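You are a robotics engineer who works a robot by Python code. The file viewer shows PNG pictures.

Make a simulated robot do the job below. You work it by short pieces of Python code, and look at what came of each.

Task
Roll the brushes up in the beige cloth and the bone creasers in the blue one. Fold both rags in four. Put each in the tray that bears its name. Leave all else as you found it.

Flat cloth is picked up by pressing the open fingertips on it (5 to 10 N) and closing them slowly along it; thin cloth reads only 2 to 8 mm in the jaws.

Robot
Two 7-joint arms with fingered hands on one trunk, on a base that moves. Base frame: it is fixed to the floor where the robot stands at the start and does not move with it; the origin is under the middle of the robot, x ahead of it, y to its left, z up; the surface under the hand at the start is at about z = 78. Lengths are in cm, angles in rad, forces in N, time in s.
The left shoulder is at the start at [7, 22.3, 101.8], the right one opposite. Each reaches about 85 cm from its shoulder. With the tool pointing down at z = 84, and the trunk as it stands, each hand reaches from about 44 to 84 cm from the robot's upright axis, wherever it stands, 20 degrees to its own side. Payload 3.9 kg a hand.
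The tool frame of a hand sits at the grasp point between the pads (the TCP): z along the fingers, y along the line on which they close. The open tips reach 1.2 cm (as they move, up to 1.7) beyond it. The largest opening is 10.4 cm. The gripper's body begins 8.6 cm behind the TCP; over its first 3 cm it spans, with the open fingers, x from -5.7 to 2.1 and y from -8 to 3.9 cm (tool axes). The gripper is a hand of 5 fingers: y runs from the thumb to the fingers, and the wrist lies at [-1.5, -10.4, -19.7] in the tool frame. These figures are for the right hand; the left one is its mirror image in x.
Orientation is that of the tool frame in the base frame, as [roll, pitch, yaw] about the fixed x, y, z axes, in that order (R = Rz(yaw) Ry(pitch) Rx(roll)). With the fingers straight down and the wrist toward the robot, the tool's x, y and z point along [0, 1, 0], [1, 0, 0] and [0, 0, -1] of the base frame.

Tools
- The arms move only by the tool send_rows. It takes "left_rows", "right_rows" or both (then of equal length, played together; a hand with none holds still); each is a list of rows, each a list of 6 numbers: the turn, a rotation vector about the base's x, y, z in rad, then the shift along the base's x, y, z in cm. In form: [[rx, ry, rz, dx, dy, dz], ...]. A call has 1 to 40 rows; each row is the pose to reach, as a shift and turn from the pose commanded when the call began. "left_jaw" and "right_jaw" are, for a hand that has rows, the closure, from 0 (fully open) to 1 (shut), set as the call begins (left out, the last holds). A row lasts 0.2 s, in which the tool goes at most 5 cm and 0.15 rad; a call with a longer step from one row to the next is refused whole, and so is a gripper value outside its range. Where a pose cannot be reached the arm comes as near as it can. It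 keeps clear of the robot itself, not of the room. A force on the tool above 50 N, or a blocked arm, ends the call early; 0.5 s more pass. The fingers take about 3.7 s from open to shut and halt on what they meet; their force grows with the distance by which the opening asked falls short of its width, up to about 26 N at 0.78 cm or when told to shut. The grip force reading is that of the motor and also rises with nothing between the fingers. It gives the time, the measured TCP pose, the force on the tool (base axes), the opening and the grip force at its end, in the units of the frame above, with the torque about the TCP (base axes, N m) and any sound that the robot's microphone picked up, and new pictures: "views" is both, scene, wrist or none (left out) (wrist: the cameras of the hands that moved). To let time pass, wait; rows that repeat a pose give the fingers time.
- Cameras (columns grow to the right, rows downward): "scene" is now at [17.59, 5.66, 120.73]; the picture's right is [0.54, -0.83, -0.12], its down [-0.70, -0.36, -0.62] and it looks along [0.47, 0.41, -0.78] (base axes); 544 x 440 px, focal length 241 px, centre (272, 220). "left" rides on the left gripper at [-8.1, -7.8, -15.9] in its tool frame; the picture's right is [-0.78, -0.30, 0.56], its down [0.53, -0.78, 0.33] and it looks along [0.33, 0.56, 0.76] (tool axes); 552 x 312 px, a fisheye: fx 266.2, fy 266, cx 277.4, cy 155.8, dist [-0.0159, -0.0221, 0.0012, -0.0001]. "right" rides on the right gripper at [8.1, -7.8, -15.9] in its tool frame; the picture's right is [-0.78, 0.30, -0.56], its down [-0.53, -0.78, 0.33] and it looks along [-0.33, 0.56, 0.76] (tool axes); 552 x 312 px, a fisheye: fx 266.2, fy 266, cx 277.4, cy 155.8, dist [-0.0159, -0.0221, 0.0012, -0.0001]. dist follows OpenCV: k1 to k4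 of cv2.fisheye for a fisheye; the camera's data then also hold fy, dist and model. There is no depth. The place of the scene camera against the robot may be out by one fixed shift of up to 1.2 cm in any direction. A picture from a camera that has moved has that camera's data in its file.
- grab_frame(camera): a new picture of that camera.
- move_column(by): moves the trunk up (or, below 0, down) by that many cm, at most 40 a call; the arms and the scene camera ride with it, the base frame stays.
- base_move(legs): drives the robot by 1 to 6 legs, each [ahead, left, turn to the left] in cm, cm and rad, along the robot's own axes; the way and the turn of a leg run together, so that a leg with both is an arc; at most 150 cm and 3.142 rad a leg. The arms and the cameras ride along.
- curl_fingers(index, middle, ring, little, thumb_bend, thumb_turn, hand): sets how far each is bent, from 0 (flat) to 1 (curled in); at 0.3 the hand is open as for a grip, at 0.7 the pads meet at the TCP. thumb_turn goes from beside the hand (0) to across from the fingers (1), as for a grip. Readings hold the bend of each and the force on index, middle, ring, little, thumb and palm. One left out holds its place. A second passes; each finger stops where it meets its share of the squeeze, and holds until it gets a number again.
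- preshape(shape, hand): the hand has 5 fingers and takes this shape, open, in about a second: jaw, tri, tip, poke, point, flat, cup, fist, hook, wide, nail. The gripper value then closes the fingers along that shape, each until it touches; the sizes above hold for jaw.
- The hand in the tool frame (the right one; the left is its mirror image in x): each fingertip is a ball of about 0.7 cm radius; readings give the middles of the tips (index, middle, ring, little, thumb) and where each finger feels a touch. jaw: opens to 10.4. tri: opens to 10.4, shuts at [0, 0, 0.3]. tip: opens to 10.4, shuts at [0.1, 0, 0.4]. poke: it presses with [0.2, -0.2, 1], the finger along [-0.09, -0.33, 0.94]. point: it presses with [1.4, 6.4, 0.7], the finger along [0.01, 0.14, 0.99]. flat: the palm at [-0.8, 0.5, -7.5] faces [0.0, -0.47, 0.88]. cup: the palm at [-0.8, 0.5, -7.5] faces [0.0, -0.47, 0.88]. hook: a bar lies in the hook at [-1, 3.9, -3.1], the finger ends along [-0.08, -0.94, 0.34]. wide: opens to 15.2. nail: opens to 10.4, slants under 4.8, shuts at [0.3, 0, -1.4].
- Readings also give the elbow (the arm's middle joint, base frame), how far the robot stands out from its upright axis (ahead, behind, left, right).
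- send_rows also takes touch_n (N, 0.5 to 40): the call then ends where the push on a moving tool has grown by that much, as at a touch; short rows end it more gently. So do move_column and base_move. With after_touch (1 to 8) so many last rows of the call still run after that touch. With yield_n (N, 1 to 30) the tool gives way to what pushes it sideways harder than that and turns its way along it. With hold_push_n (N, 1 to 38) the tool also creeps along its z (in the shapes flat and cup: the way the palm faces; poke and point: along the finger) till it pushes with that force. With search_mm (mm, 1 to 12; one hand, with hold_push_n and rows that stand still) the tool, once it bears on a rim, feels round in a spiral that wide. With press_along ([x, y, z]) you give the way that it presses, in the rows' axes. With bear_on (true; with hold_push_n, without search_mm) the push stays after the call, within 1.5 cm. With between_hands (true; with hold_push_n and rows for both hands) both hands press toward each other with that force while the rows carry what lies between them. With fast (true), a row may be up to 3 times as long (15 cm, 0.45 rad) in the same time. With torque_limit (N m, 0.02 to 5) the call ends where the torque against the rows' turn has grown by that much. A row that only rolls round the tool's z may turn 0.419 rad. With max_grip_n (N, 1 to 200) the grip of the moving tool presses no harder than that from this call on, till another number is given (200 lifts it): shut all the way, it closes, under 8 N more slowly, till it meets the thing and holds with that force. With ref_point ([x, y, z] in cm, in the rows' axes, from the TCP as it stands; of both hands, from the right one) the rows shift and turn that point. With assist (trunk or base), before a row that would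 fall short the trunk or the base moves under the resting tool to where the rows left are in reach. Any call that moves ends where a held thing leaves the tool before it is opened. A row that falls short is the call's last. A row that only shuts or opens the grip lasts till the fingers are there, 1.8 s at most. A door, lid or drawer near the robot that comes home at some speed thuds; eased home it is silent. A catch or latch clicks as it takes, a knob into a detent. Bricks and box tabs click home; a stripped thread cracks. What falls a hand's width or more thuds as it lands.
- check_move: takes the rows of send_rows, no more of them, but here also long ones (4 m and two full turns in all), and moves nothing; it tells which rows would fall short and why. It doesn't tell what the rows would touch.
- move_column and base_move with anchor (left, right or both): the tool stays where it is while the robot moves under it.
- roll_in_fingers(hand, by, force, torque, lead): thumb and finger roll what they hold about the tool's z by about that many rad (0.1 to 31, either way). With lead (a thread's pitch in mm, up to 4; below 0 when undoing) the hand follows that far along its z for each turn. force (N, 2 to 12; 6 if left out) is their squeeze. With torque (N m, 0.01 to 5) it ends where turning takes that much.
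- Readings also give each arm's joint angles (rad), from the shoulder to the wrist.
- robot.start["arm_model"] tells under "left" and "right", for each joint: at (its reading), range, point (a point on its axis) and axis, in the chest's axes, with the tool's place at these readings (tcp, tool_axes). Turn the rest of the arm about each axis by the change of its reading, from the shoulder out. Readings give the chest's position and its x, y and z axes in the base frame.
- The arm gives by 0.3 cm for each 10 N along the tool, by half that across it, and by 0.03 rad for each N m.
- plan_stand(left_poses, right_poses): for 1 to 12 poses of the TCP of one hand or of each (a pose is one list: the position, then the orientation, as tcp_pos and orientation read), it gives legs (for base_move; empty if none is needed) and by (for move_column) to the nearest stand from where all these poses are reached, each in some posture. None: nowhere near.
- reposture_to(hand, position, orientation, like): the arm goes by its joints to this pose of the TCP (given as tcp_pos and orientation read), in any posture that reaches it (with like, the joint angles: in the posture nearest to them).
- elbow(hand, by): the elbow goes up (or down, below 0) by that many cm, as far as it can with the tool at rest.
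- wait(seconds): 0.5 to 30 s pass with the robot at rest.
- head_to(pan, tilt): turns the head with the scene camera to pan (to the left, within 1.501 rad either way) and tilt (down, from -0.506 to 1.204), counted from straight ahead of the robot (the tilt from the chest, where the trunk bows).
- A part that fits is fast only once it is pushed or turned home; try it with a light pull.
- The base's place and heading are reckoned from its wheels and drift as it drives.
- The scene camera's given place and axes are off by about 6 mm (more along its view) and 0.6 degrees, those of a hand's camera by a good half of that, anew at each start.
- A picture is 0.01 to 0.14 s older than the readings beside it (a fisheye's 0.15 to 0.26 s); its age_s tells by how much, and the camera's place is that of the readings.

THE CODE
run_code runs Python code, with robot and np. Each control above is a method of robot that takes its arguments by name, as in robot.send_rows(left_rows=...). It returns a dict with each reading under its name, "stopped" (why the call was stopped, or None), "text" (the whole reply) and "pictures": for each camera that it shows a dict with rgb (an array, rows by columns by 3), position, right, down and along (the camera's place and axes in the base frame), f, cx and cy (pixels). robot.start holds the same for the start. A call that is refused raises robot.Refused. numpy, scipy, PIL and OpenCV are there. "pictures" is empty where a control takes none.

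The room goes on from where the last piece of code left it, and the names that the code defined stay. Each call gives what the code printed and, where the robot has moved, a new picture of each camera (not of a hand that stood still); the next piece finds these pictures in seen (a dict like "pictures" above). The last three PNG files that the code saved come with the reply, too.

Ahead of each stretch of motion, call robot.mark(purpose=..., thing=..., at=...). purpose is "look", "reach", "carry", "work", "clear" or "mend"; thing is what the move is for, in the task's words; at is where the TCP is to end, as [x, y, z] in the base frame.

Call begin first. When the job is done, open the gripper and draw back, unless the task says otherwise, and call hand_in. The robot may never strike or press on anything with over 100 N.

Request:
begin()

```text
The code runs in /workdir/runs/start0.
time_s: 0.0
left_tcp_pos: [40.26, 48.22, 99.63]
left_orientation: [-3.14, 0.0, 1.571]
left_force: [0.0, 0.0, 0.0]
left_wrist_torque: [0.0, 0.0, 0.0]
left_opening: 10.36
left_grip_force: 0.1
left_shape: jaw
left_bend: [0.3, 0.3, 0.3, 0.3, 0.3, 0.97]
left_finger forces: [0.0, 0.0, 0.1, 0.0, 0.0, 0.0]
left_fingertips: [[-0.62, 5.8, 0.27], [1.08, 5.86, 0.38], [2.84, 6.04, 0.04], [4.35, 5.69, -1.92], [-0.02, -5.86, 0.19]]
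left_joint angles: [0.504, 1.365, 0.534, 1.916, 1.442, -1.796, 0.241]
left_elbow: [10.3, 54.6, 96.9]
right_tcp_pos: [43.36, 5.26, 101.99]
right_orientation: [-3.138, 0.002, 1.571]
right_force: [0.0, 0.0, 0.0]
right_wrist_torque: [0.0, 0.0, 0.0]
right_opening: 10.36
right_grip_force: 0.1
right_shape: jaw
right_bend: [0.3, 0.3, 0.3, 0.3, 0.3, 0.97]
right_finger forces: [0.0, 0.0, 0.0, 0.1, 0.1, 0.0]
right_fingertips: [[0.6, 5.8, 0.33], [-1.15, 5.89, 0.43], [-2.84, 5.91, -0.06], [-4.33, 5.77, -1.88], [0.0, -5.87, 0.23]]
right_joint angles: [2.349, 0.194, -1.473, 1.831, -1.625, 1.67, -1.51]
right_elbow: [34.4, -26.7, 119.4]
trunk travel left (down, up): [-14.7, 24.5]
robot x, y, heading: [-0.2, -0.1, -0.001]
stands out: [51.0, 43.0, 61.0, 32.0]
chest position: [3.26, 0.24, 102.59]
chest axes: [[0.9771, -0.0005, -0.2126], [0.0, 1.0, -0.0023], [0.2126, 0.0022, 0.9771]]
head pan, tilt: [0.585, 0.719]
at 0 s; pictures: scene, right, left
```

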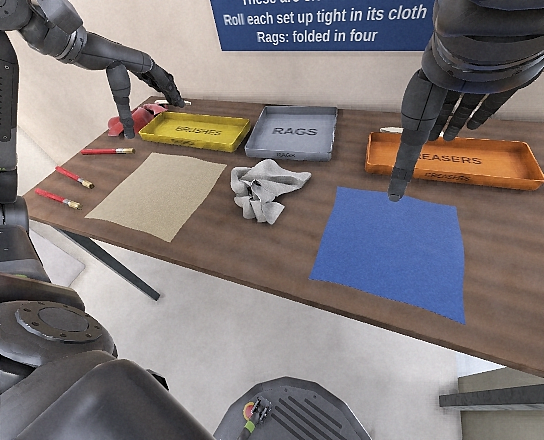

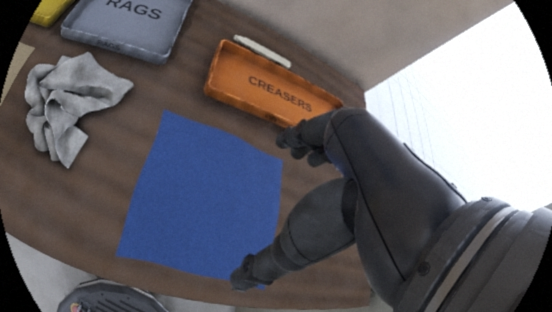

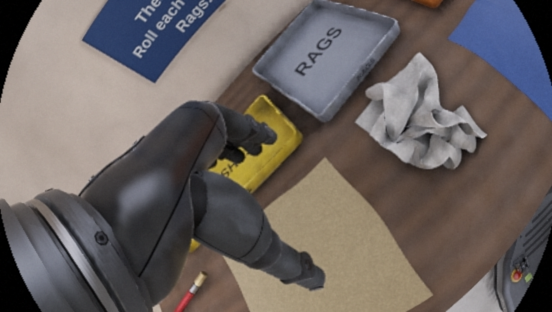

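```python
import numpy as np, cv2, os
from PIL import Image
print(os.getcwd())
print(robot.start.keys())
for k,v in robot.start['pictures'].items():
    print(k,{a:(b if a!='rgb' else b.shape) for a,b in v.items()})
def save(p,name,s=2,crop=None):
    im=p['rgb'] if isinstance(p,dict) else p
    if crop: im=im[crop[1]:crop[3],crop[0]:crop[2]]
    im=cv2.resize(im,None,fx=s,fy=s,interpolation=cv2.INTER_CUBIC)
    Image.fromarray(im).save(name)
P0=robot.start['pictures']
save(P0['scene'],'a.png',3)
print(robot.start['arm_model'])
print(robot.start['text'])
```

```text
/workdir/runs/start0
dict_keys(['stopped', 'text', 'time_s', 'left_tcp_pos', 'left_orientation', 'left_force', 'left_wrist_torque', 'left_opening', 'left_grip_force', 'left_shape', 'left_bend', 'left_finger forces', 'left_fingertips', 'left_joint angles', 'left_elbow', 'right_tcp_pos', 'right_orientation', 'right_force', 'right_wrist_torque', 'right_opening', 'right_grip_force', 'right_shape', 'right_bend', 'right_finger forces', 'right_fingertips', 'right_joint angles', 'right_elbow', 'trunk travel left (down, up)', 'robot x, y, heading', 'stands out', 'chest position', 'chest axes', 'head pan, tilt', 'pictures', 'arm_model'])
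scene {'position': array([ 17.59,   5.66, 120.73]), 'right': array([ 0.5389, -0.8344, -0.1153]), 'down': array([-0.6966, -0.3645, -0.6179]), 'along': array([ 0.4736,  0.4133, -0.7777]), 'f': 241.4, 'cx': 272.0, 'cy': 220.0, 'age_s': 0.086, 'rgb': (440, 544, 3)}
right {'position': array([ 35.46,  13.5 , 117.91]), 'right': array([ 0.2966, -0.7763,  0.5561]), 'down': array([-0.7784, -0.5339, -0.3302]), 'along': array([ 0.5532, -0.3349, -0.7627]), 'f': 266.2, 'cx': 277.4, 'cy': 155.8, 'fy': 266.0, 'dist': array([-0.0159, -0.0221,  0.0012, -0.0001]), 'model': 'fisheye', 'age_s': 0.218, 'rgb': (312, 552, 3)}
left {'position': array([ 32.54,  39.96, 115.54]), 'right': array([-0.2972, -0.7757, -0.5568]), 'down': array([-0.7774,  0.5351, -0.3305]), 'along': array([ 0.5543,  0.3346, -0.7621]), 'f': 266.2, 'cx': 277.4, 'cy': 155.8, 'fy': 266.0, 'dist': array([-0.0159, -0.0221,  0.0012, -0.0001]), 'model': 'fisheye', 'age_s': 0.196, 'rgb': (312, 552, 3)}
{'left': {'at': [0.50388, 1.3652, 0.53372, 1.91585, 1.44164, -1.79664, 0.24051], 'range': [[-1.15192, 2.96706], [-0.40143, 2.56563], [-2.56563, 2.56563], [0.03491, 2.51327], [-2.86234, 2.86234], [-2.00713, 2.00713], [-3.00197, 3.00197]], 'point': [[3.85, 15.12, 0.07], [3.84, 22.07, 0.09], [4.81, 31.7, -1.64], [8.09, 54.36, -3.98], [12.96, 54.0, 4.6], [22.19, 49.16, 22.33], [26.35, 49.19, 18.74]], 'axis': [[0.0005, -1.0, -0.0022], [0.875, -0.0007, 0.484], [-0.0983, -0.9794, 0.1764], [0.8532, -0.1742, -0.4916], [-0.4487, 0.2351, -0.8622], [-0.1537, -0.9707, -0.1847], [-0.7575, -0.0043, 0.6528]], 'slides': [False, False, False, False, False, False, False], 'tcp': [36.58, 47.77, 5.27], 'tool_axes': [[-0.0019, 1.0, 0.0044], [0.9772, 0.0009, 0.2121], [0.2121, 0.0047, -0.9772]]}, 'right': {'at': [2.34904, 0.19373, -1.47236, 1.83068, -1.62455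, 1.67011, -1.51023], 'range': [[-1.15192, 2.96706], [-0.40143, 2.56563], [-2.56563, 2.56563], [0.03491, 2.51327], [-2.86234, 2.86234], [-2.00713, 2.00713], [-3.00197, 3.00197]], 'point': [[3.86, -15.59, 0.01], [3.86, -22.54, -0.01], [10.72, -24.44, 6.77], [26.86, -26.93, 22.99], [27.13, -17.19, 24.65], [24.77, 3.23, 25.11], [28.93, 3.24, 21.52]], 'axis': [[0.0005, -1.0, -0.0022], [0.703, 0.0019, -0.7112], [0.698, -0.1937, 0.6894], [-0.713, -0.0983, 0.6942], [-0.1149, 0.9931, 0.0226], [-0.6523, -0.0582, -0.7557], [0.7569, 0.0027, -0.6536]], 'slides': [False, False, False, False, False, False, False], 'tcp': [39.14, 4.8, 8.04], 'tool_axes': [[-0.0005, 1.0, 0.0036], [0.9775, -0.0003, 0.2111], [0.2111, 0.0036, -0.9775]]}}
time_s: 0.0
left_tcp_pos: [40.26, 48.22, 99.63]
left_orientation: [-3.14, 0.0, 1.571]
left_force: [0.0, 0.0, 0.0]
left_wrist_torque: [0.0, 0.0, 0.0]
left_opening: 10.36
left_grip_force: 0.1
left_shape: jaw
left_bend: [0.3, 0.3, 0.3, 0.3, 0.3, 0.97]
left_finger forces: [0.0, 0.0, 0.1, 0.0, 0.0, 0.0]
left_fingertips: [[-0.62, 5.8, 0.27], [1.08, 5.86, 0.38], [2.84, 6.04, 0.04], [4.35, 5.69, -1.92], [-0.02, -5.86, 0.19]]
left_joint angles: [0.504, 1.365, 0.534, 1.916, 1.442, -1.796, 0.241]
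left_elbow: [10.3, 54.6, 96.9]
right_tcp_pos: [43.36, 5.26, 101.99]
right_orientation: [-3.138, 0.002, 1.571]
right_force: [0.0, 0.0, 0.0]
right_wrist_torque: [0.0, 0.0, 0.0]
right_opening: 10.36
right_grip_force: 0.1
right_shape: jaw
right_bend: [0.3, 0.3, 0.3, 0.3, 0.3, 0.97]
right_finger forces: [0.0, 0.0, 0.0, 0.1, 0.1, 0.0]
right_fingertips: [[0.6, 5.8, 0.33], [-1.15, 5.89, 0.43], [-2.84, 5.91, -0.06], [-4.33, 5.77, -1.88], [0.0, -5.87, 0.23]]
right_joint angles: [2.349, 0.194, -1.473, 1.831, -1.625, 1.67, -1.51]
right_elbow: [34.4, -26.7, 119.4]
trunk travel left (down, up): [-14.7, 24.5]
robot x, y, heading: [-0.2, -0.1, -0.001]
stands out: [51.0, 43.0, 61.0, 32.0]
chest position: [3.26, 0.24, 102.59]
chest axes: [[0.9771, -0.0005, -0.2126], [0.0, 1.0, -0.0023], [0.2126, 0.0022, 0.9771]]
head pan, tilt: [0.585, 0.719]
at 0 s; pictures: a.png
```

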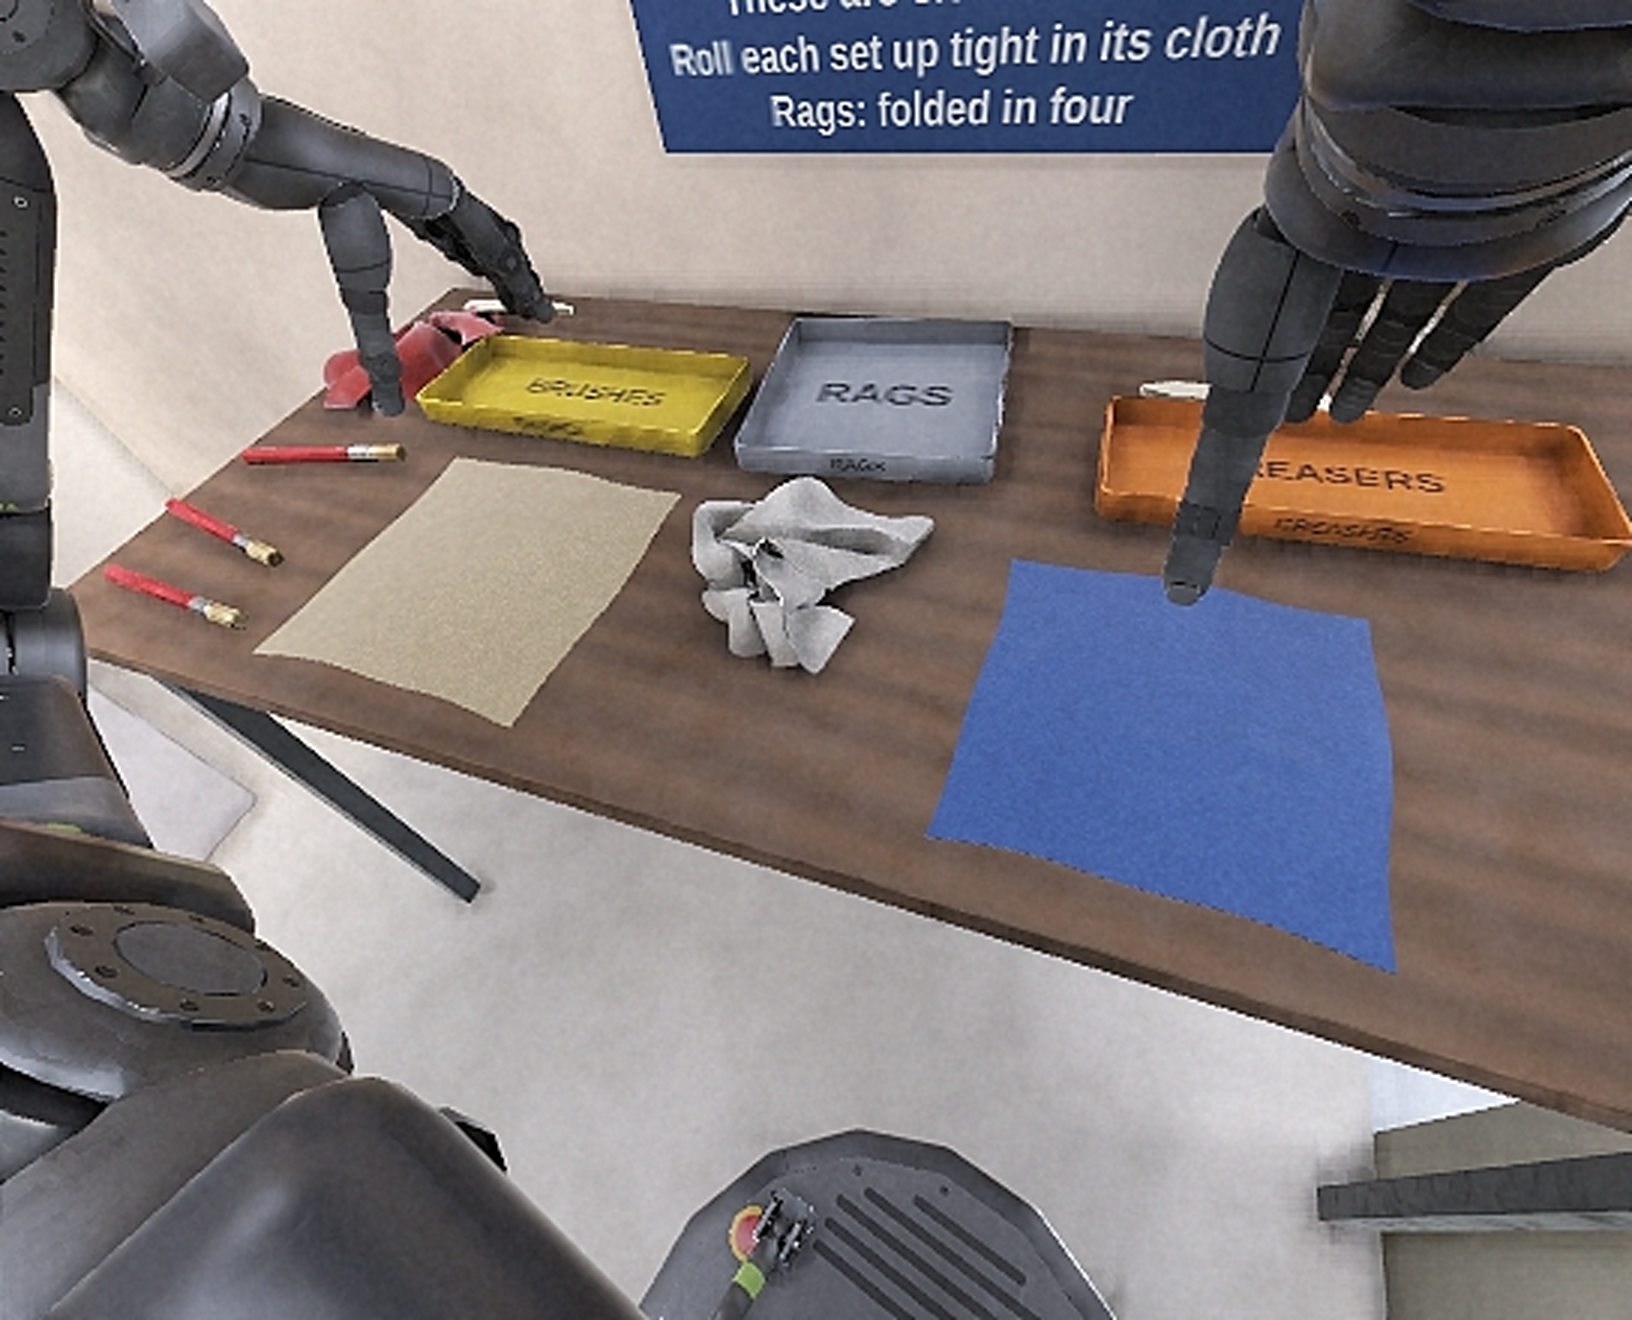

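```python
from scipy.spatial.transform import Rotation as Rot
ZT=78.0
def proj(p,X):
    X=np.asarray(X,float); d=X-p['position']
    x=d@p['right']; y=d@p['down']; z=d@p['along']
    if p.get('model')=='fisheye':
        r=np.hypot(x,y); th=np.arctan2(r,z); k=p['dist']
        thd=th*(1+k[0]*th**2+k[1]*th**4+k[2]*th**6+k[3]*th**8)
        s=thd/np.maximum(r,1e-9)
        u=p['cx']+p['f']*x*s; v=p['cy']+p['fy']*y*s
        bad=th>1.35
    else:
        u=p['cx']+p['f']*x/z; v=p['cy']+p['f']*y/z; bad=z<=0.1
    u=np.where(bad,-1e4,u); v=np.where(bad,-1e4,v)
    return np.stack([u,v],-1)
def ray(p,u,v):
    if p.get('model')=='fisheye':
        a=(u-p['cx'])/p['f']; b=(v-p['cy'])/p['fy']; thd=np.hypot(a,b); k=p['dist']; th=thd
        for i in range(30): th=thd/(1+k[0]*th**2+k[1]*th**4+k[2]*th**6+k[3]*th**8)
        s=np.sin(th)/max(thd,1e-9); d=a*s*p['right']+b*s*p['down']+np.cos(th)*p['along']
    else:
        d=(u-p['cx'])/p['f']*p['right']+(v-p['cy'])/p['f']*p['down']+p['along']
    return d/np.linalg.norm(d)
def hit(p,u,v,z=None):
    z=ZT if z is None else z
    d=ray(p,u,v); return p['position']+d*(z-p['position'][2])/d[2]
def tri(obs):
    A=np.zeros((3,3));b=np.zeros(3)
    for p,u,v in obs:
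        d=ray(p,u,v);M=np.eye(3)-np.outer(d,d);A+=M;b+=M@p['position']
    X=np.linalg.solve(A,b)
    return X,[np.linalg.norm(np.cross(X-p['position'],ray(p,u,v))) for p,u,v in obs]
def ortho(p,xr,yr,s=10,z=None,name=None,grid=5,lab=True):
    # up = +x, left = +y
    z=ZT if z is None else z
    xs=xr[1]-np.arange(int((xr[1]-xr[0])*s))/s; ys=yr[1]-np.arange(int((yr[1]-yr[0])*s))/s
    Xg,Yg=np.meshgrid(xs,ys,indexing='ij')
    uv=proj(p,np.stack([Xg,Yg,np.full_like(Xg,z)],-1)).astype(np.float32)
    im=cv2.remap(p['rgb'],uv[...,0],uv[...,1],cv2.INTER_CUBIC)
    if grid:
        o=im.copy()
        for x in np.arange(np.ceil(xr[0]/grid)*grid,xr[1],grid):
            r=int(round((xr[1]-x)*s)); cv2.line(o,(0,r),(o.shape[1],r),(255,255,255),1)
        for y in np.arange(np.ceil(yr[0]/grid)*grid,yr[1],grid):
            c=int(round((yr[1]-y)*s)); cv2.line(o,(c,0),(c,o.shape[0]),(255,255,255),1)
        im=cv2.addWeighted(im,0.75,o,0.25,0)
        for x in np.arange(np.ceil(xr[0]/grid)*grid,xr[1],grid):
            r=int(round((xr[1]-x)*s)); cv2.putText(im,'%g'%x,(2,r+4),0,0.42,(0,255,0),1)
        for y in np.arange(np.ceil(yr[0]/grid)*grid,yr[1],grid):
            c=int(round((yr[1]-y)*s)); cv2.putText(im,'%g'%y,(c-10,12),0,0.42,(0,255,0),1)
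    if name: Image.fromarray(im).save(name)
    return im
ortho(P0['scene'],(20,90),(-40,110),10,name='a.png')
robot.mark(purpose='look',thing='the sign and the table',at=[43.4,5.3,102])
r=robot.head_to(pan=0.35,tilt=0.2)
S_sign=r['pictures']['scene']
save(S_sign,'b.png',3)
```

```text
at 1 s; pictures: scene, a.png, b.png
```

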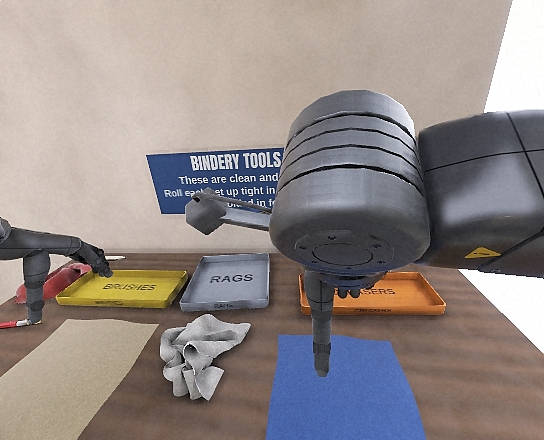

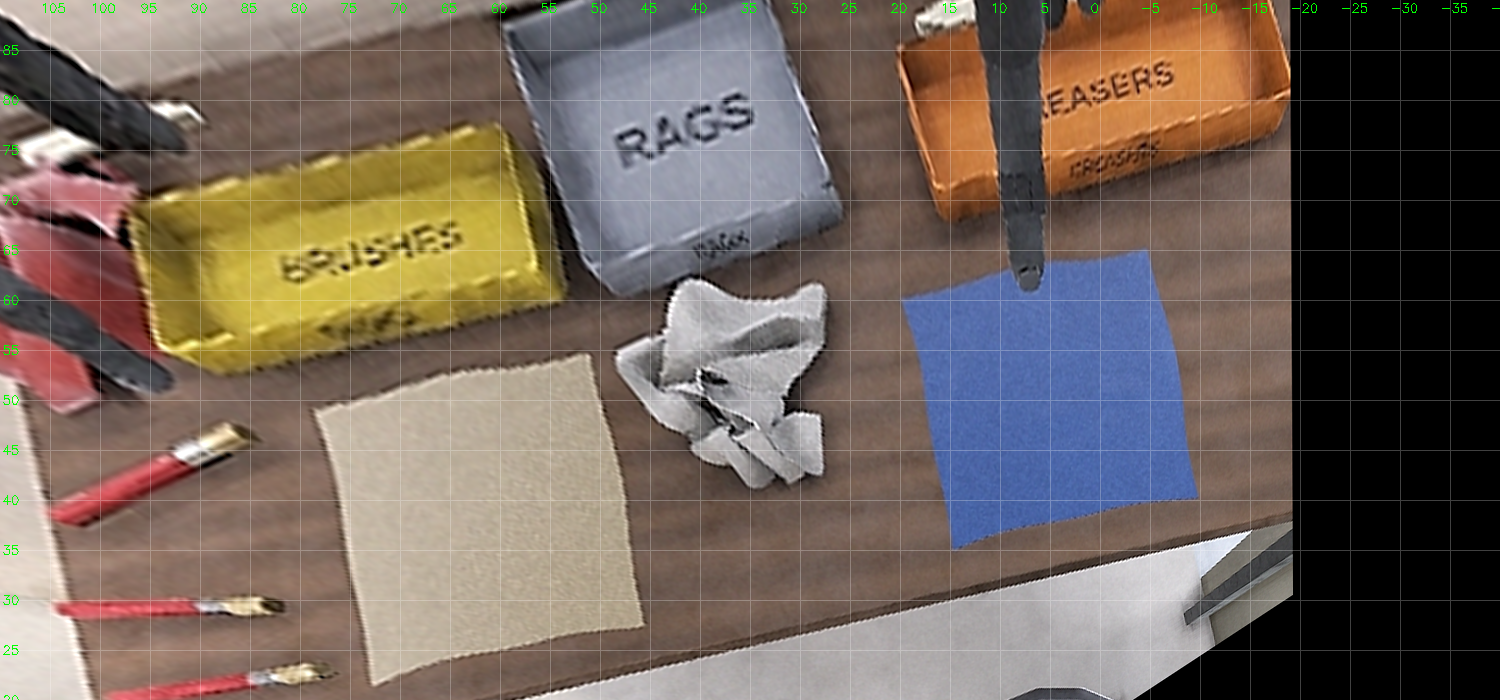

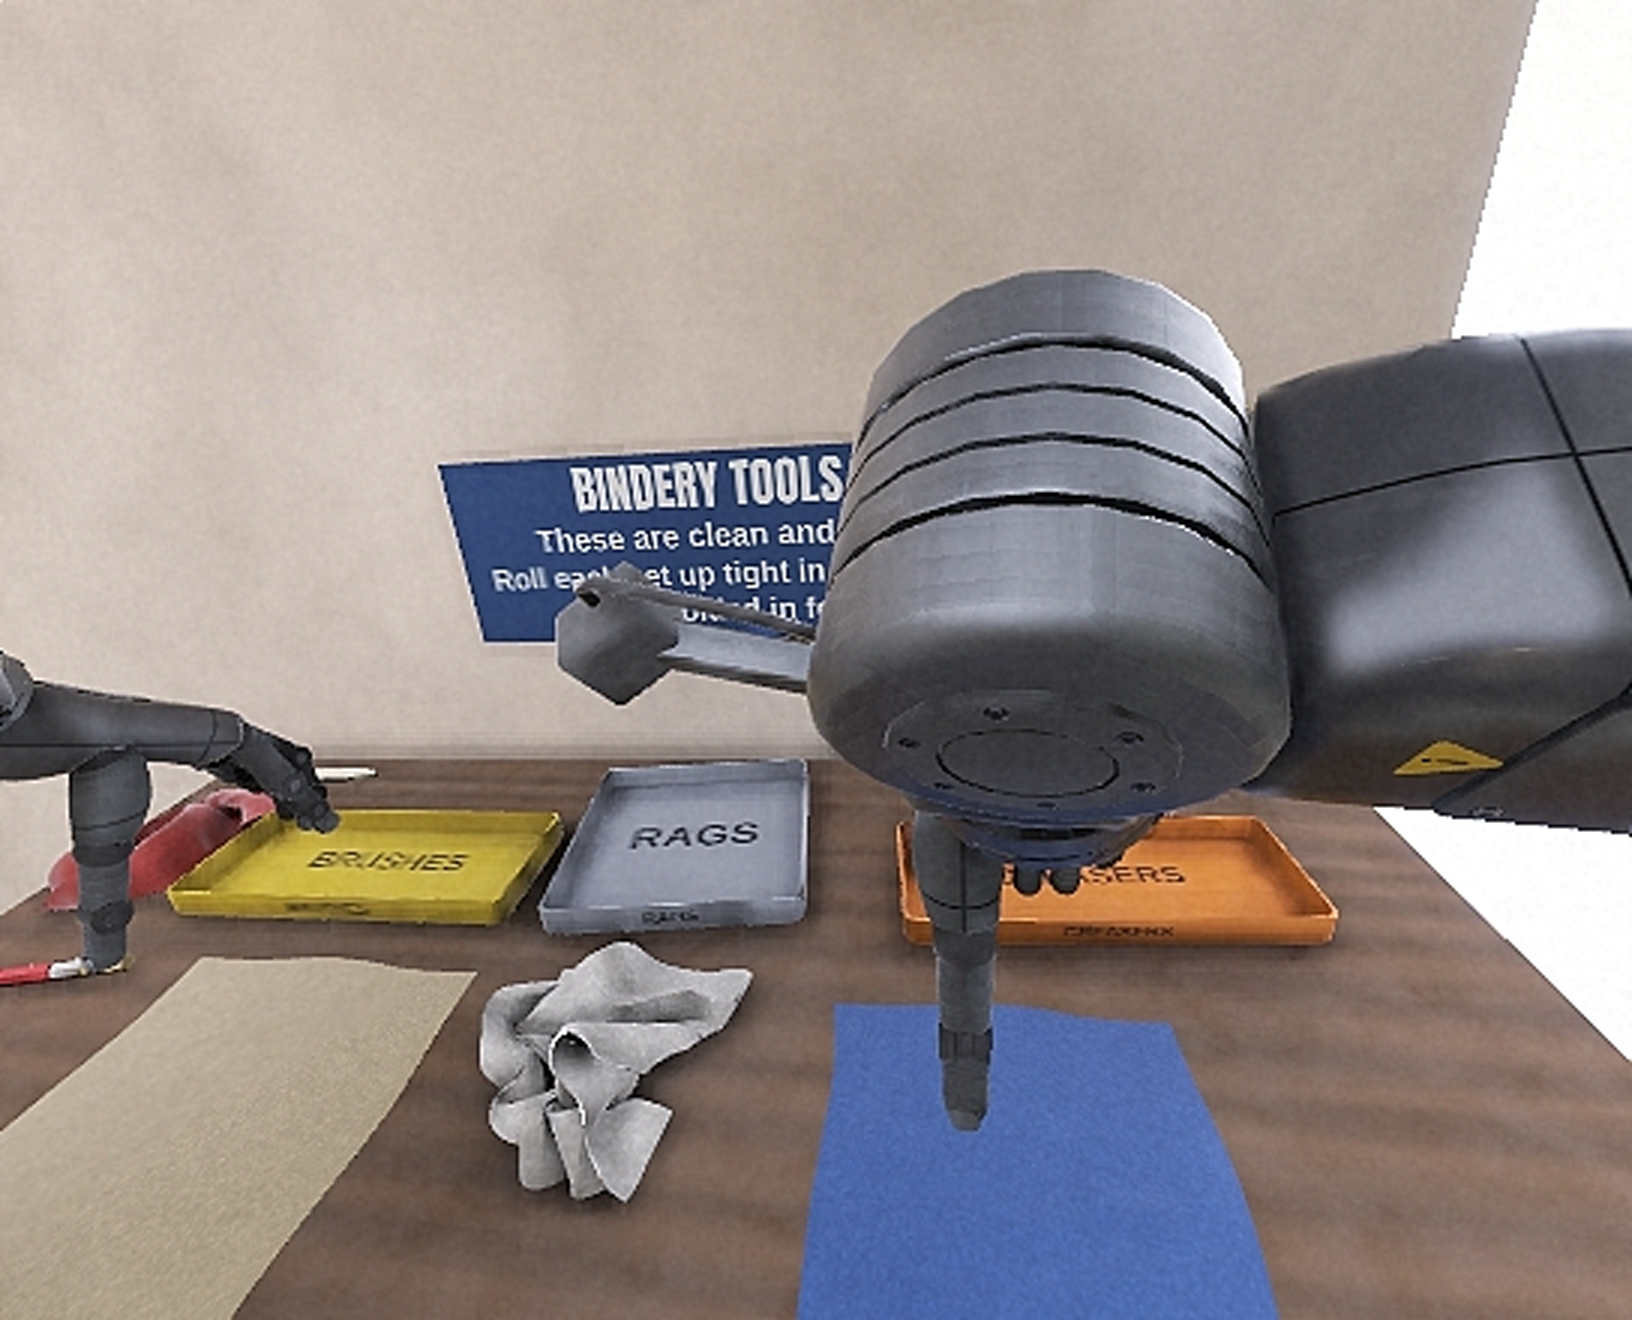

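```python
ortho(P0['right'],(15,115),(-60,70),10,name='a.png')
ortho(P0['left'],(5,105),(0,130),10,name='b.png')
ortho(P0['scene'],(0,110),(40,130),12,name='c.png')
```

```text
at 1 s; pictures: a.png, b.png, c.png
```

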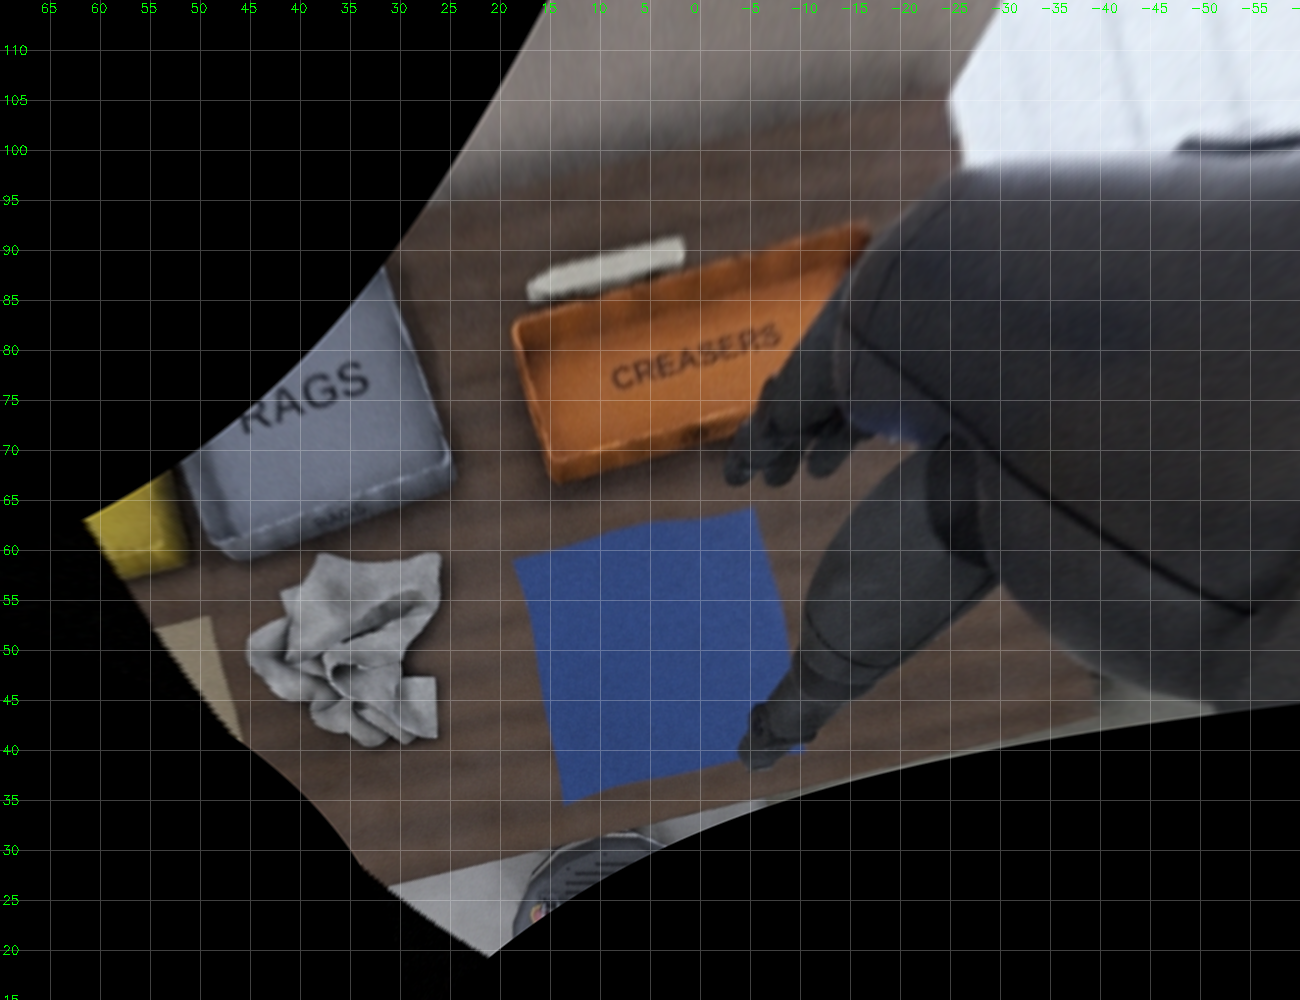

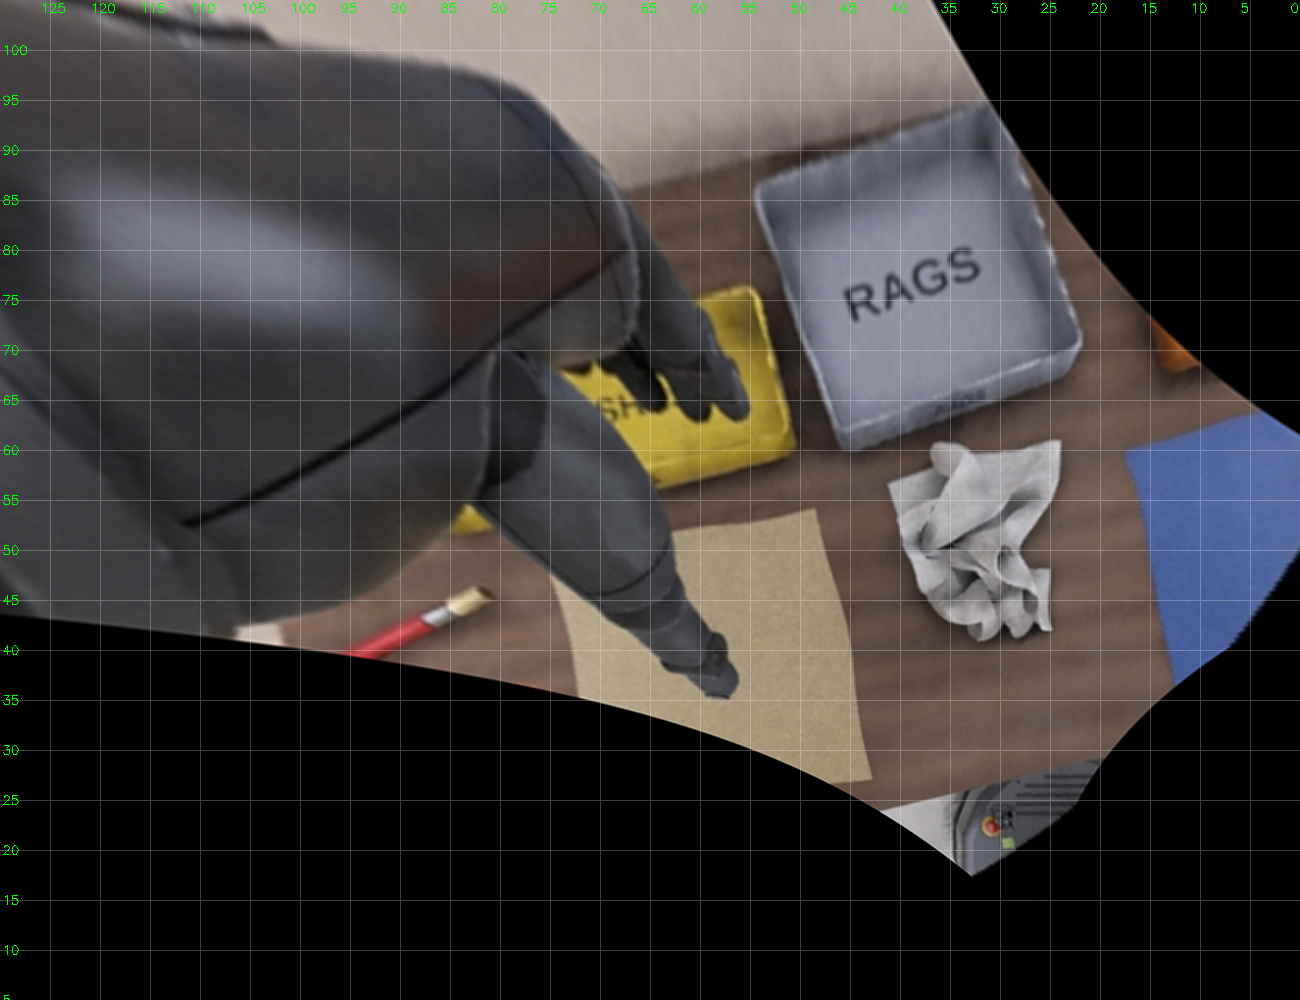

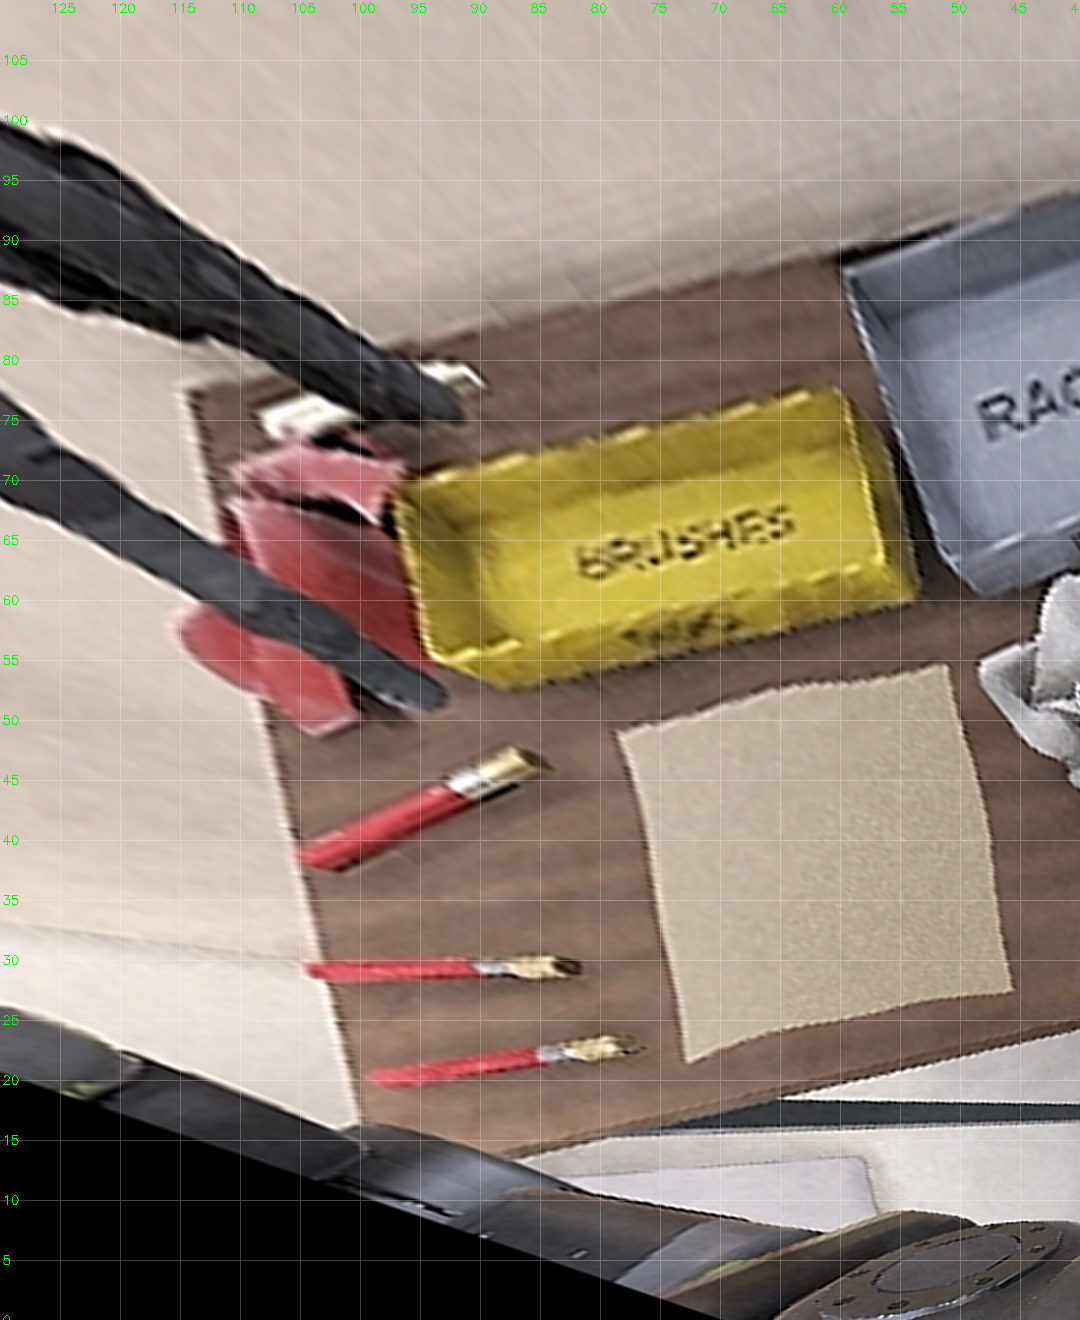

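```python
import time
print('legs',hit(P0['scene'],158,299,0),hit(P0['scene'],440,402,0),'mat',hit(P0['scene'],85,266,0),hit(P0['scene'],70,286,0),'base',hit(P0['scene'],286,377,20))
print('box',hit(P0['scene'],458,378,0))
robot.mark(purpose='look',thing='the floor to the left and the brushes',at=[40.3,48.2,99.6])
t=time.time()
r=robot.head_to(pan=1.4,tilt=0.8)
print(time.time()-t)
S_left=r['pictures']['scene']
save(S_left,'a.png',3)
```

```text
legs [16.43409615 95.41943336  0.        ] [ 47.08861389 -34.66868474   0.        ] mat [  6.11820102 153.95909261   0.        ] [-6.23882867e+00  1.49353172e+02 -1.42108547e-14] base [21.98889419 16.5161522  20.        ]
box [ 58.71059406 -38.81287448   0.        ]
0.7968685626983643
at 3 s; pictures: scene, a.png
```

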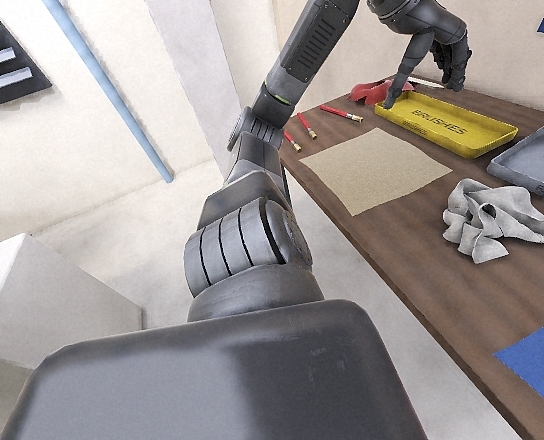

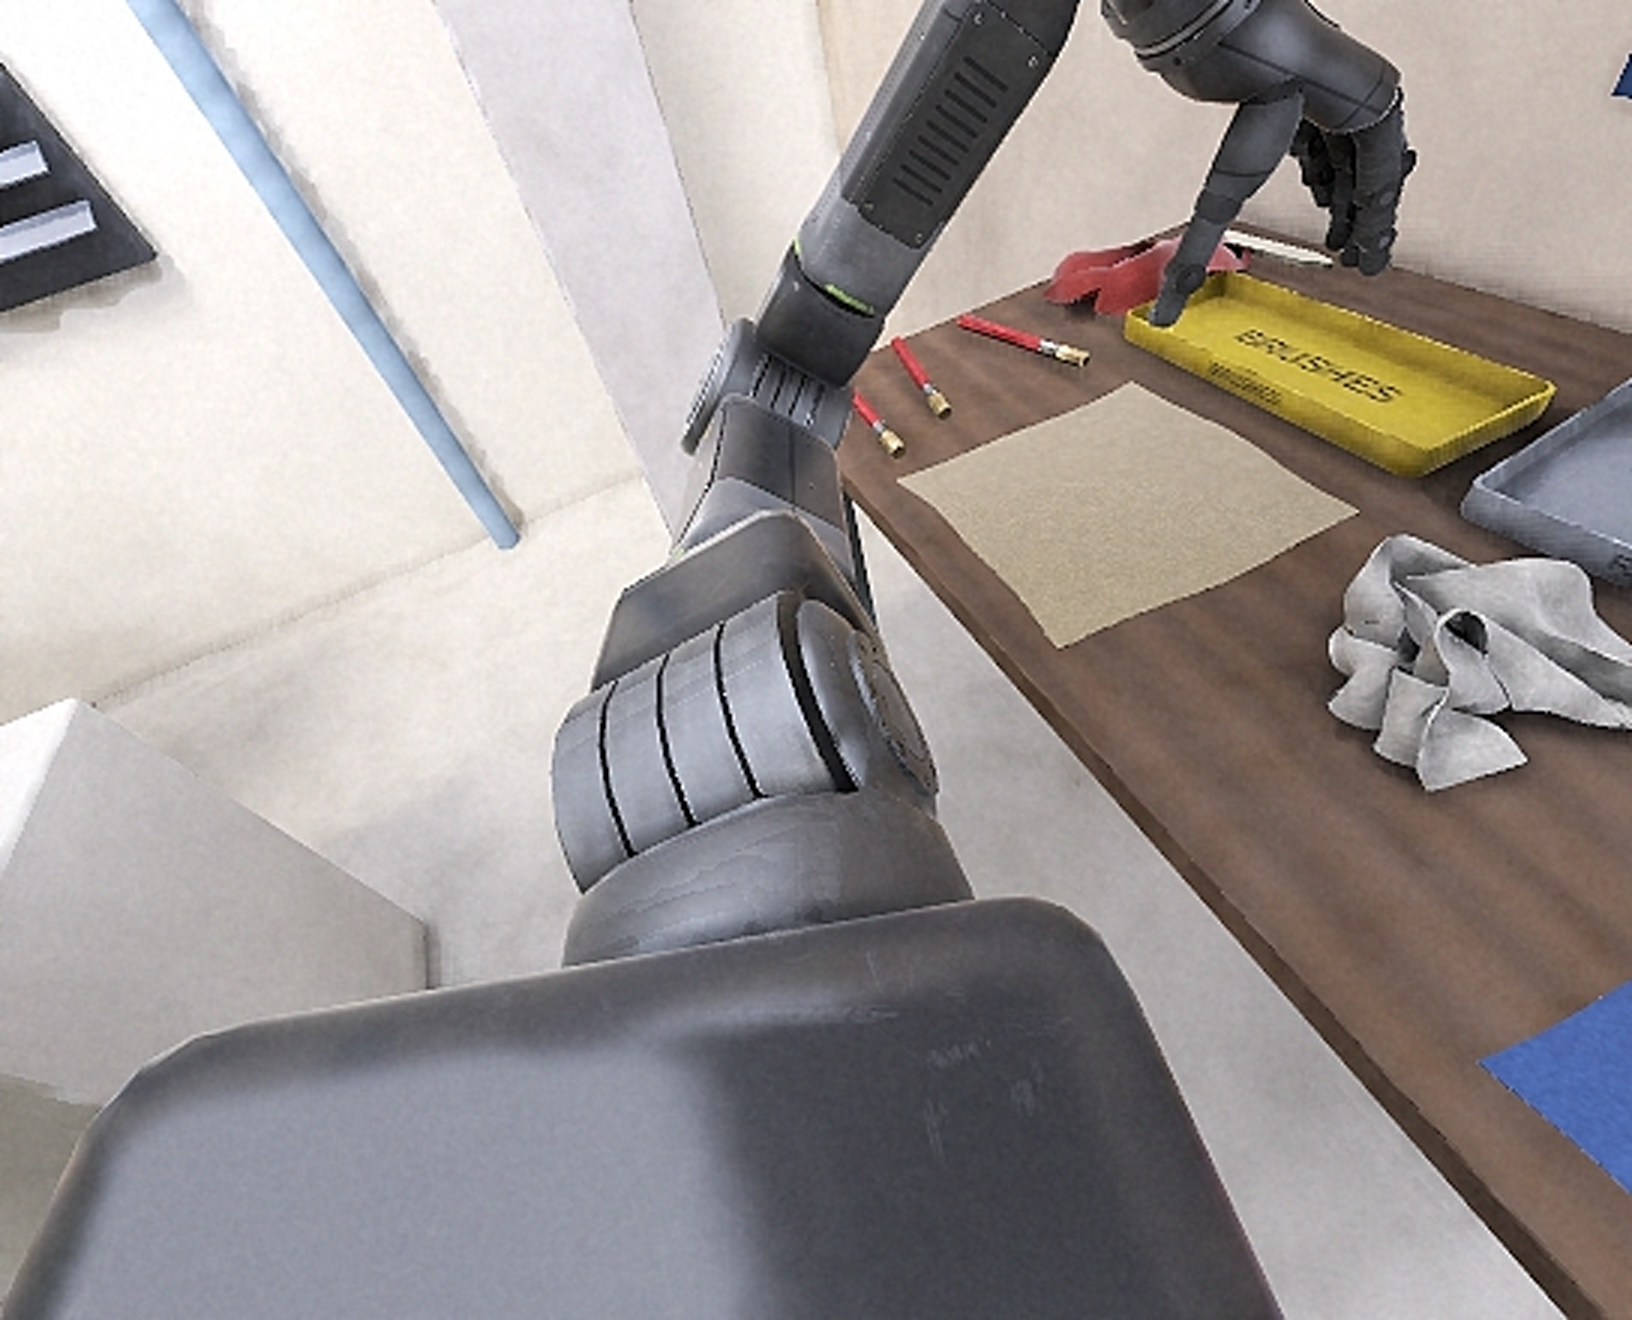

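```python
A=0.225
def RA(a): return np.array([[np.cos(a),-np.sin(a),0],[np.sin(a),np.cos(a),0],[0,0,1]])
def toT(X): return np.asarray(X)@RA(A)
def toB(U): return np.asarray(U)@RA(A).T
for nm,(u,v) in dict(c1=(143,308),c2=(143,329),pipe=(170,182)).items():
    print(nm,hit(S_left,u,v,0),toT(hit(S_left,u,v,0)))
print('legs',toT(hit(P0['scene'],158,299,0)),toT(hit(P0['scene'],440,402,0)))
# table edge angle
e1=hit(P0['scene'],30,218);e2=hit(P0['scene'],543,372); print(e1,e2,np.arctan2(e2[0]-e1[0],e1[1]-e2[1]),toT(e1),toT(e2))
e1=hit(P0['scene'],286,279);print(toT(e1))
AM=robot.start['arm_model']
def fk(side,q,st):
    m=AM[side];R=np.eye(3);t=np.zeros(3);pts=[];axs=[]
    for i in range(7):
        p=R@np.array(m['point'][i])+t; a=R@np.array(m['axis'][i]); a/=np.linalg.norm(a)
        pts.append(p);axs.append(a)
        Ri=Rot.from_rotvec(a*(q[i]-m['at'][i])).as_matrix()
        R=Ri@R; t=Ri@(t-p)+p
    C=np.array(st['chest axes']).T; c=np.array(st['chest position'])
    return C@(R@np.array(m['tcp'])+t)+c, C@R@np.array(m['tool_axes']).T, np.array(pts)@C.T+c, np.array(axs)@C.T
for s in ('left','right'):
    print(fk(s,r[s+'_joint angles'],r))
print(r['text'])
```

```text
c1 [-81.07834872  83.08813452   0.        ] [-60.49720511  99.08291933   0.        ]
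c2 [-78.43852867  70.28853649   0.        ] [-60.77959583  86.01698595   0.        ]
pipe [-79.60323038 205.9184188    0.        ] [-31.65505056 218.48804833   0.        ]
legs [37.30854274 89.34774993  0.        ] [ 38.1668992  -44.30059893   0.        ]
[13.63122174 87.13999662 78.        ] [ 38.68649669 -19.16047995  78.        ] 0.23147747399922813 [32.72912227 81.9023429  78.        ] [ 33.43654402 -27.30872648  78.        ]
[36.11995    10.46494223 78.        ]
(array([40.12475753, 47.97069621, 99.85813404]), array([[-0.00188253,  0.99998852, -0.00162138],
       [ 1.00001083,  0.00186202,  0.00181494],
       [ 0.00187426, -0.00164321, -0.99990405]]), array([[  7.037095  ,  15.358236  , 101.805496  ],
       [  7.03157228,  22.308287  , 101.81117735],
       [  7.60708533,  31.93741653,  99.90918874],
       [ 10.30620989,  54.59639327,  96.91076381],
       [ 16.89974768,  54.24003254, 104.24942815],
       [ 29.71094302,  49.40754407, 119.59417209],
       [ 33.00781502,  49.42806402, 115.19826001]]), array([[ 2.10999463e-05, -1.00000276e+00,  4.41298877e-05],
       [ 9.57922313e-01, -2.42909398e-05,  2.87112459e-01],
       [-5.80910045e-02, -9.79308949e-01,  1.93806231e-01],
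       [ 7.28290681e-01, -1.74419832e-01, -6.62716905e-01],
       [-6.22857575e-01,  2.34735417e-01, -7.46240883e-01],
       [-1.90621764e-01, -9.70713735e-01, -1.46279933e-01],
       [-6.00532936e-01, -2.57483146e-03,  7.99580055e-01]]))
(array([ 43.19202336,   5.01503151, 102.07896257]), array([[-1.73507797e-04,  1.00006798e+00, -3.11049952e-03],
       [ 1.00000935e+00,  1.45389235e-04,  1.43251058e-04],
       [ 2.21909898e-04, -3.13032514e-03, -9.99979258e-01]]), array([[  7.034117  , -15.351907  , 101.815378  ],
       [  7.02986685, -22.301953  , 101.81182118],
       [ 15.1739849 , -24.19239379, 106.98258022],
       [ 34.39338038, -26.6592149 , 119.40493189],
       [ 35.01309004, -16.91485269, 120.94158958],
       [ 32.81086181,   3.50854722, 121.83441596],
       [ 36.10576105,   3.50485431, 117.43706866]]), array([[ 2.10999463e-05, -1.00000276e+00,  4.41298877e-05],
       [ 5.35802989e-01, -8.72620244e-05, -8.44319200e-01],
       [ 8.28561846e-01, -1.92728709e-01,  5.25673294e-01],
       [-5.49159749e-01, -9.57193556e-02,  8.30190720e-01],
       [-1.07177287e-01,  9.93285814e-01,  4.36721519e-02],
       [-7.99043179e-01, -5.98646238e-02, -5.98278805e-01],
       [ 5.99380460e-01,  2.07419426e-04, -8.00448402e-01]]))
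time_s: 3.0
left_tcp_pos: [40.26, 48.19, 99.62]
left_orientation: [-3.138, 0.0, 1.571]
left_force: [0.2, -0.2, 0.1]
left_wrist_torque: [0.03, 0.03, 0.02]
left_opening: 10.36
left_grip_force: 0.1
left_shape: jaw
left_bend: [0.3, 0.3, 0.3, 0.3, 0.3, 0.97]
left_finger forces: [0.0, 0.1, 0.0, 0.1, 0.0, 0.0]
left_fingertips: [[-0.62, 5.8, 0.27], [1.08, 5.86, 0.38], [2.84, 6.04, 0.04], [4.35, 5.69, -1.92], [-0.02, -5.86, 0.19]]
left_joint angles: [0.504, 1.367, 0.532, 1.916, 1.443, -1.796, 0.243]
left_elbow: [10.3, 54.6, 96.9]
right_tcp_pos: [43.36, 5.23, 101.97]
right_orientation: [-3.138, 0.002, 1.571]
right_force: [0.0, -0.3, 0.0]
right_wrist_torque: [0.04, 0.01, 0.03]
right_opening: 10.36
right_grip_force: 0.1
right_shape: jaw
right_bend: [0.3, 0.3, 0.3, 0.3, 0.3, 0.97]
right_finger forces: [0.0, 0.0, 0.0, 0.0, 0.0, 0.0]
right_fingertips: [[0.6, 5.8, 0.33], [-1.15, 5.89, 0.43], [-2.84, 5.91, -0.06], [-4.33, 5.77, -1.88], [0.0, -5.87, 0.23]]
right_joint angles: [2.349, 0.194, -1.473, 1.831, -1.623, 1.67, -1.511]
right_elbow: [34.4, -26.7, 119.4]
trunk travel left (down, up): [-14.7, 24.5]
robot x, y, heading: [-0.2, -0.1, -0.001]
stands out: [51.0, 43.0, 61.0, 32.0]
chest position: [3.26, 0.24, 102.59]
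chest axes: [[0.9772, -0.0005, -0.2125], [0.0, 1.0, -0.0023], [0.2125, 0.0023, 0.9771]]
head pan, tilt: [1.4, 0.799]
at 3 s; pictures: none, as the robot has not moved
```

```python
A=0.228
ST=r
def upd(r,show=True):
    global ST
    ST=r
    if show: brief(r)
    return r
def brief(r,hands=('left','right')):
    print('t',r['time_s'],'stopped:',r['stopped'])
    for s in hands:
        if s+'_tcp_pos' in r:
            print(' ',s,'T',np.round(toT(r[s+'_tcp_pos']),2),'F',np.round(toT(r[s+'_force']),1),'open',r[s+'_opening'],'gf',r[s+'_grip_force'],'ff',r.get(s+'_finger forces'),'q',np.round(r[s+'_joint angles'],2),'elb',np.round(toT(r[s+'_elbow']),0))
robot.mark(purpose='reach',thing='the brushes',at=[40.3,48.2,99.6])
r=upd(robot.move_column(by=16,anchor='both'))
print(r['text'])
```

```text
t 6.2 stopped: None
  left T [50.08 37.88 99.56] F [ 0.1 -0.   0. ] open 10.36 gf 0.0 ff [0.0, 0.1, 0.0, 0.1, 0.1, 0.0] q [ 0.12  0.98  0.45  1.94  1.04 -1.59  0.07] elb [ 16.  48. 102.]
  right T [ 43.32  -4.67 101.97] F [ 0.1 -0.3  0.1] open 10.36 gf 0.0 ff [0.1, 0.1, 0.0, 0.0, 0.1, 0.1] q [ 1.93  0.17 -1.81  1.88 -1.96  1.4  -1.36] elb [ 26. -33. 129.]
time_s: 6.2
left_tcp_pos: [40.22, 48.22, 99.56]
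left_orientation: [-3.138, 0.0, 1.571]
left_force: [0.1, 0.0, 0.0]
left_wrist_torque: [0.0, 0.0, 0.0]
left_opening: 10.36
left_grip_force: 0.0
left_shape: jaw
left_bend: [0.3, 0.3, 0.3, 0.3, 0.3, 0.97]
left_finger forces: [0.0, 0.1, 0.0, 0.1, 0.1, 0.0]
left_fingertips: [[-0.62, 5.8, 0.27], [1.08, 5.86, 0.38], [2.84, 6.04, 0.04], [4.35, 5.69, -1.92], [-0.02, -5.86, 0.19]]
left_joint angles: [0.119, 0.979, 0.449, 1.941, 1.042, -1.587, 0.073]
left_elbow: [5.2, 50.0, 101.8]
right_tcp_pos: [43.26, 5.24, 101.97]
right_orientation: [-3.138, 0.002, 1.571]
right_force: [0.2, -0.3, 0.1]
right_wrist_torque: [0.05, 0.03, 0.02]
right_opening: 10.36
right_grip_force: 0.0
right_shape: jaw
right_bend: [0.3, 0.3, 0.3, 0.3, 0.3, 0.97]
right_finger forces: [0.1, 0.1, 0.0, 0.0, 0.1, 0.1]
right_fingertips: [[0.6, 5.8, 0.33], [-1.15, 5.89, 0.43], [-2.84, 5.91, -0.06], [-4.33, 5.77, -1.88], [0.0, -5.87, 0.23]]
right_joint angles: [1.932, 0.168, -1.813, 1.88, -1.957, 1.396, -1.358]
right_elbow: [32.8, -25.8, 129.3]
trunk travel left (down, up): [-30.7, 8.5]
robot x, y, heading: [-0.2, -0.1, -0.001]
stands out: [51.0, 36.0, 57.0, 32.0]
chest position: [-2.12, 0.26, 119.14]
chest axes: [[0.9996, -0.0001, -0.0285], [0.0, 1.0, -0.0022], [0.0285, 0.0022, 0.9996]]
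head pan, tilt: [1.4, 0.799]
at 6 s; pictures: scene
```

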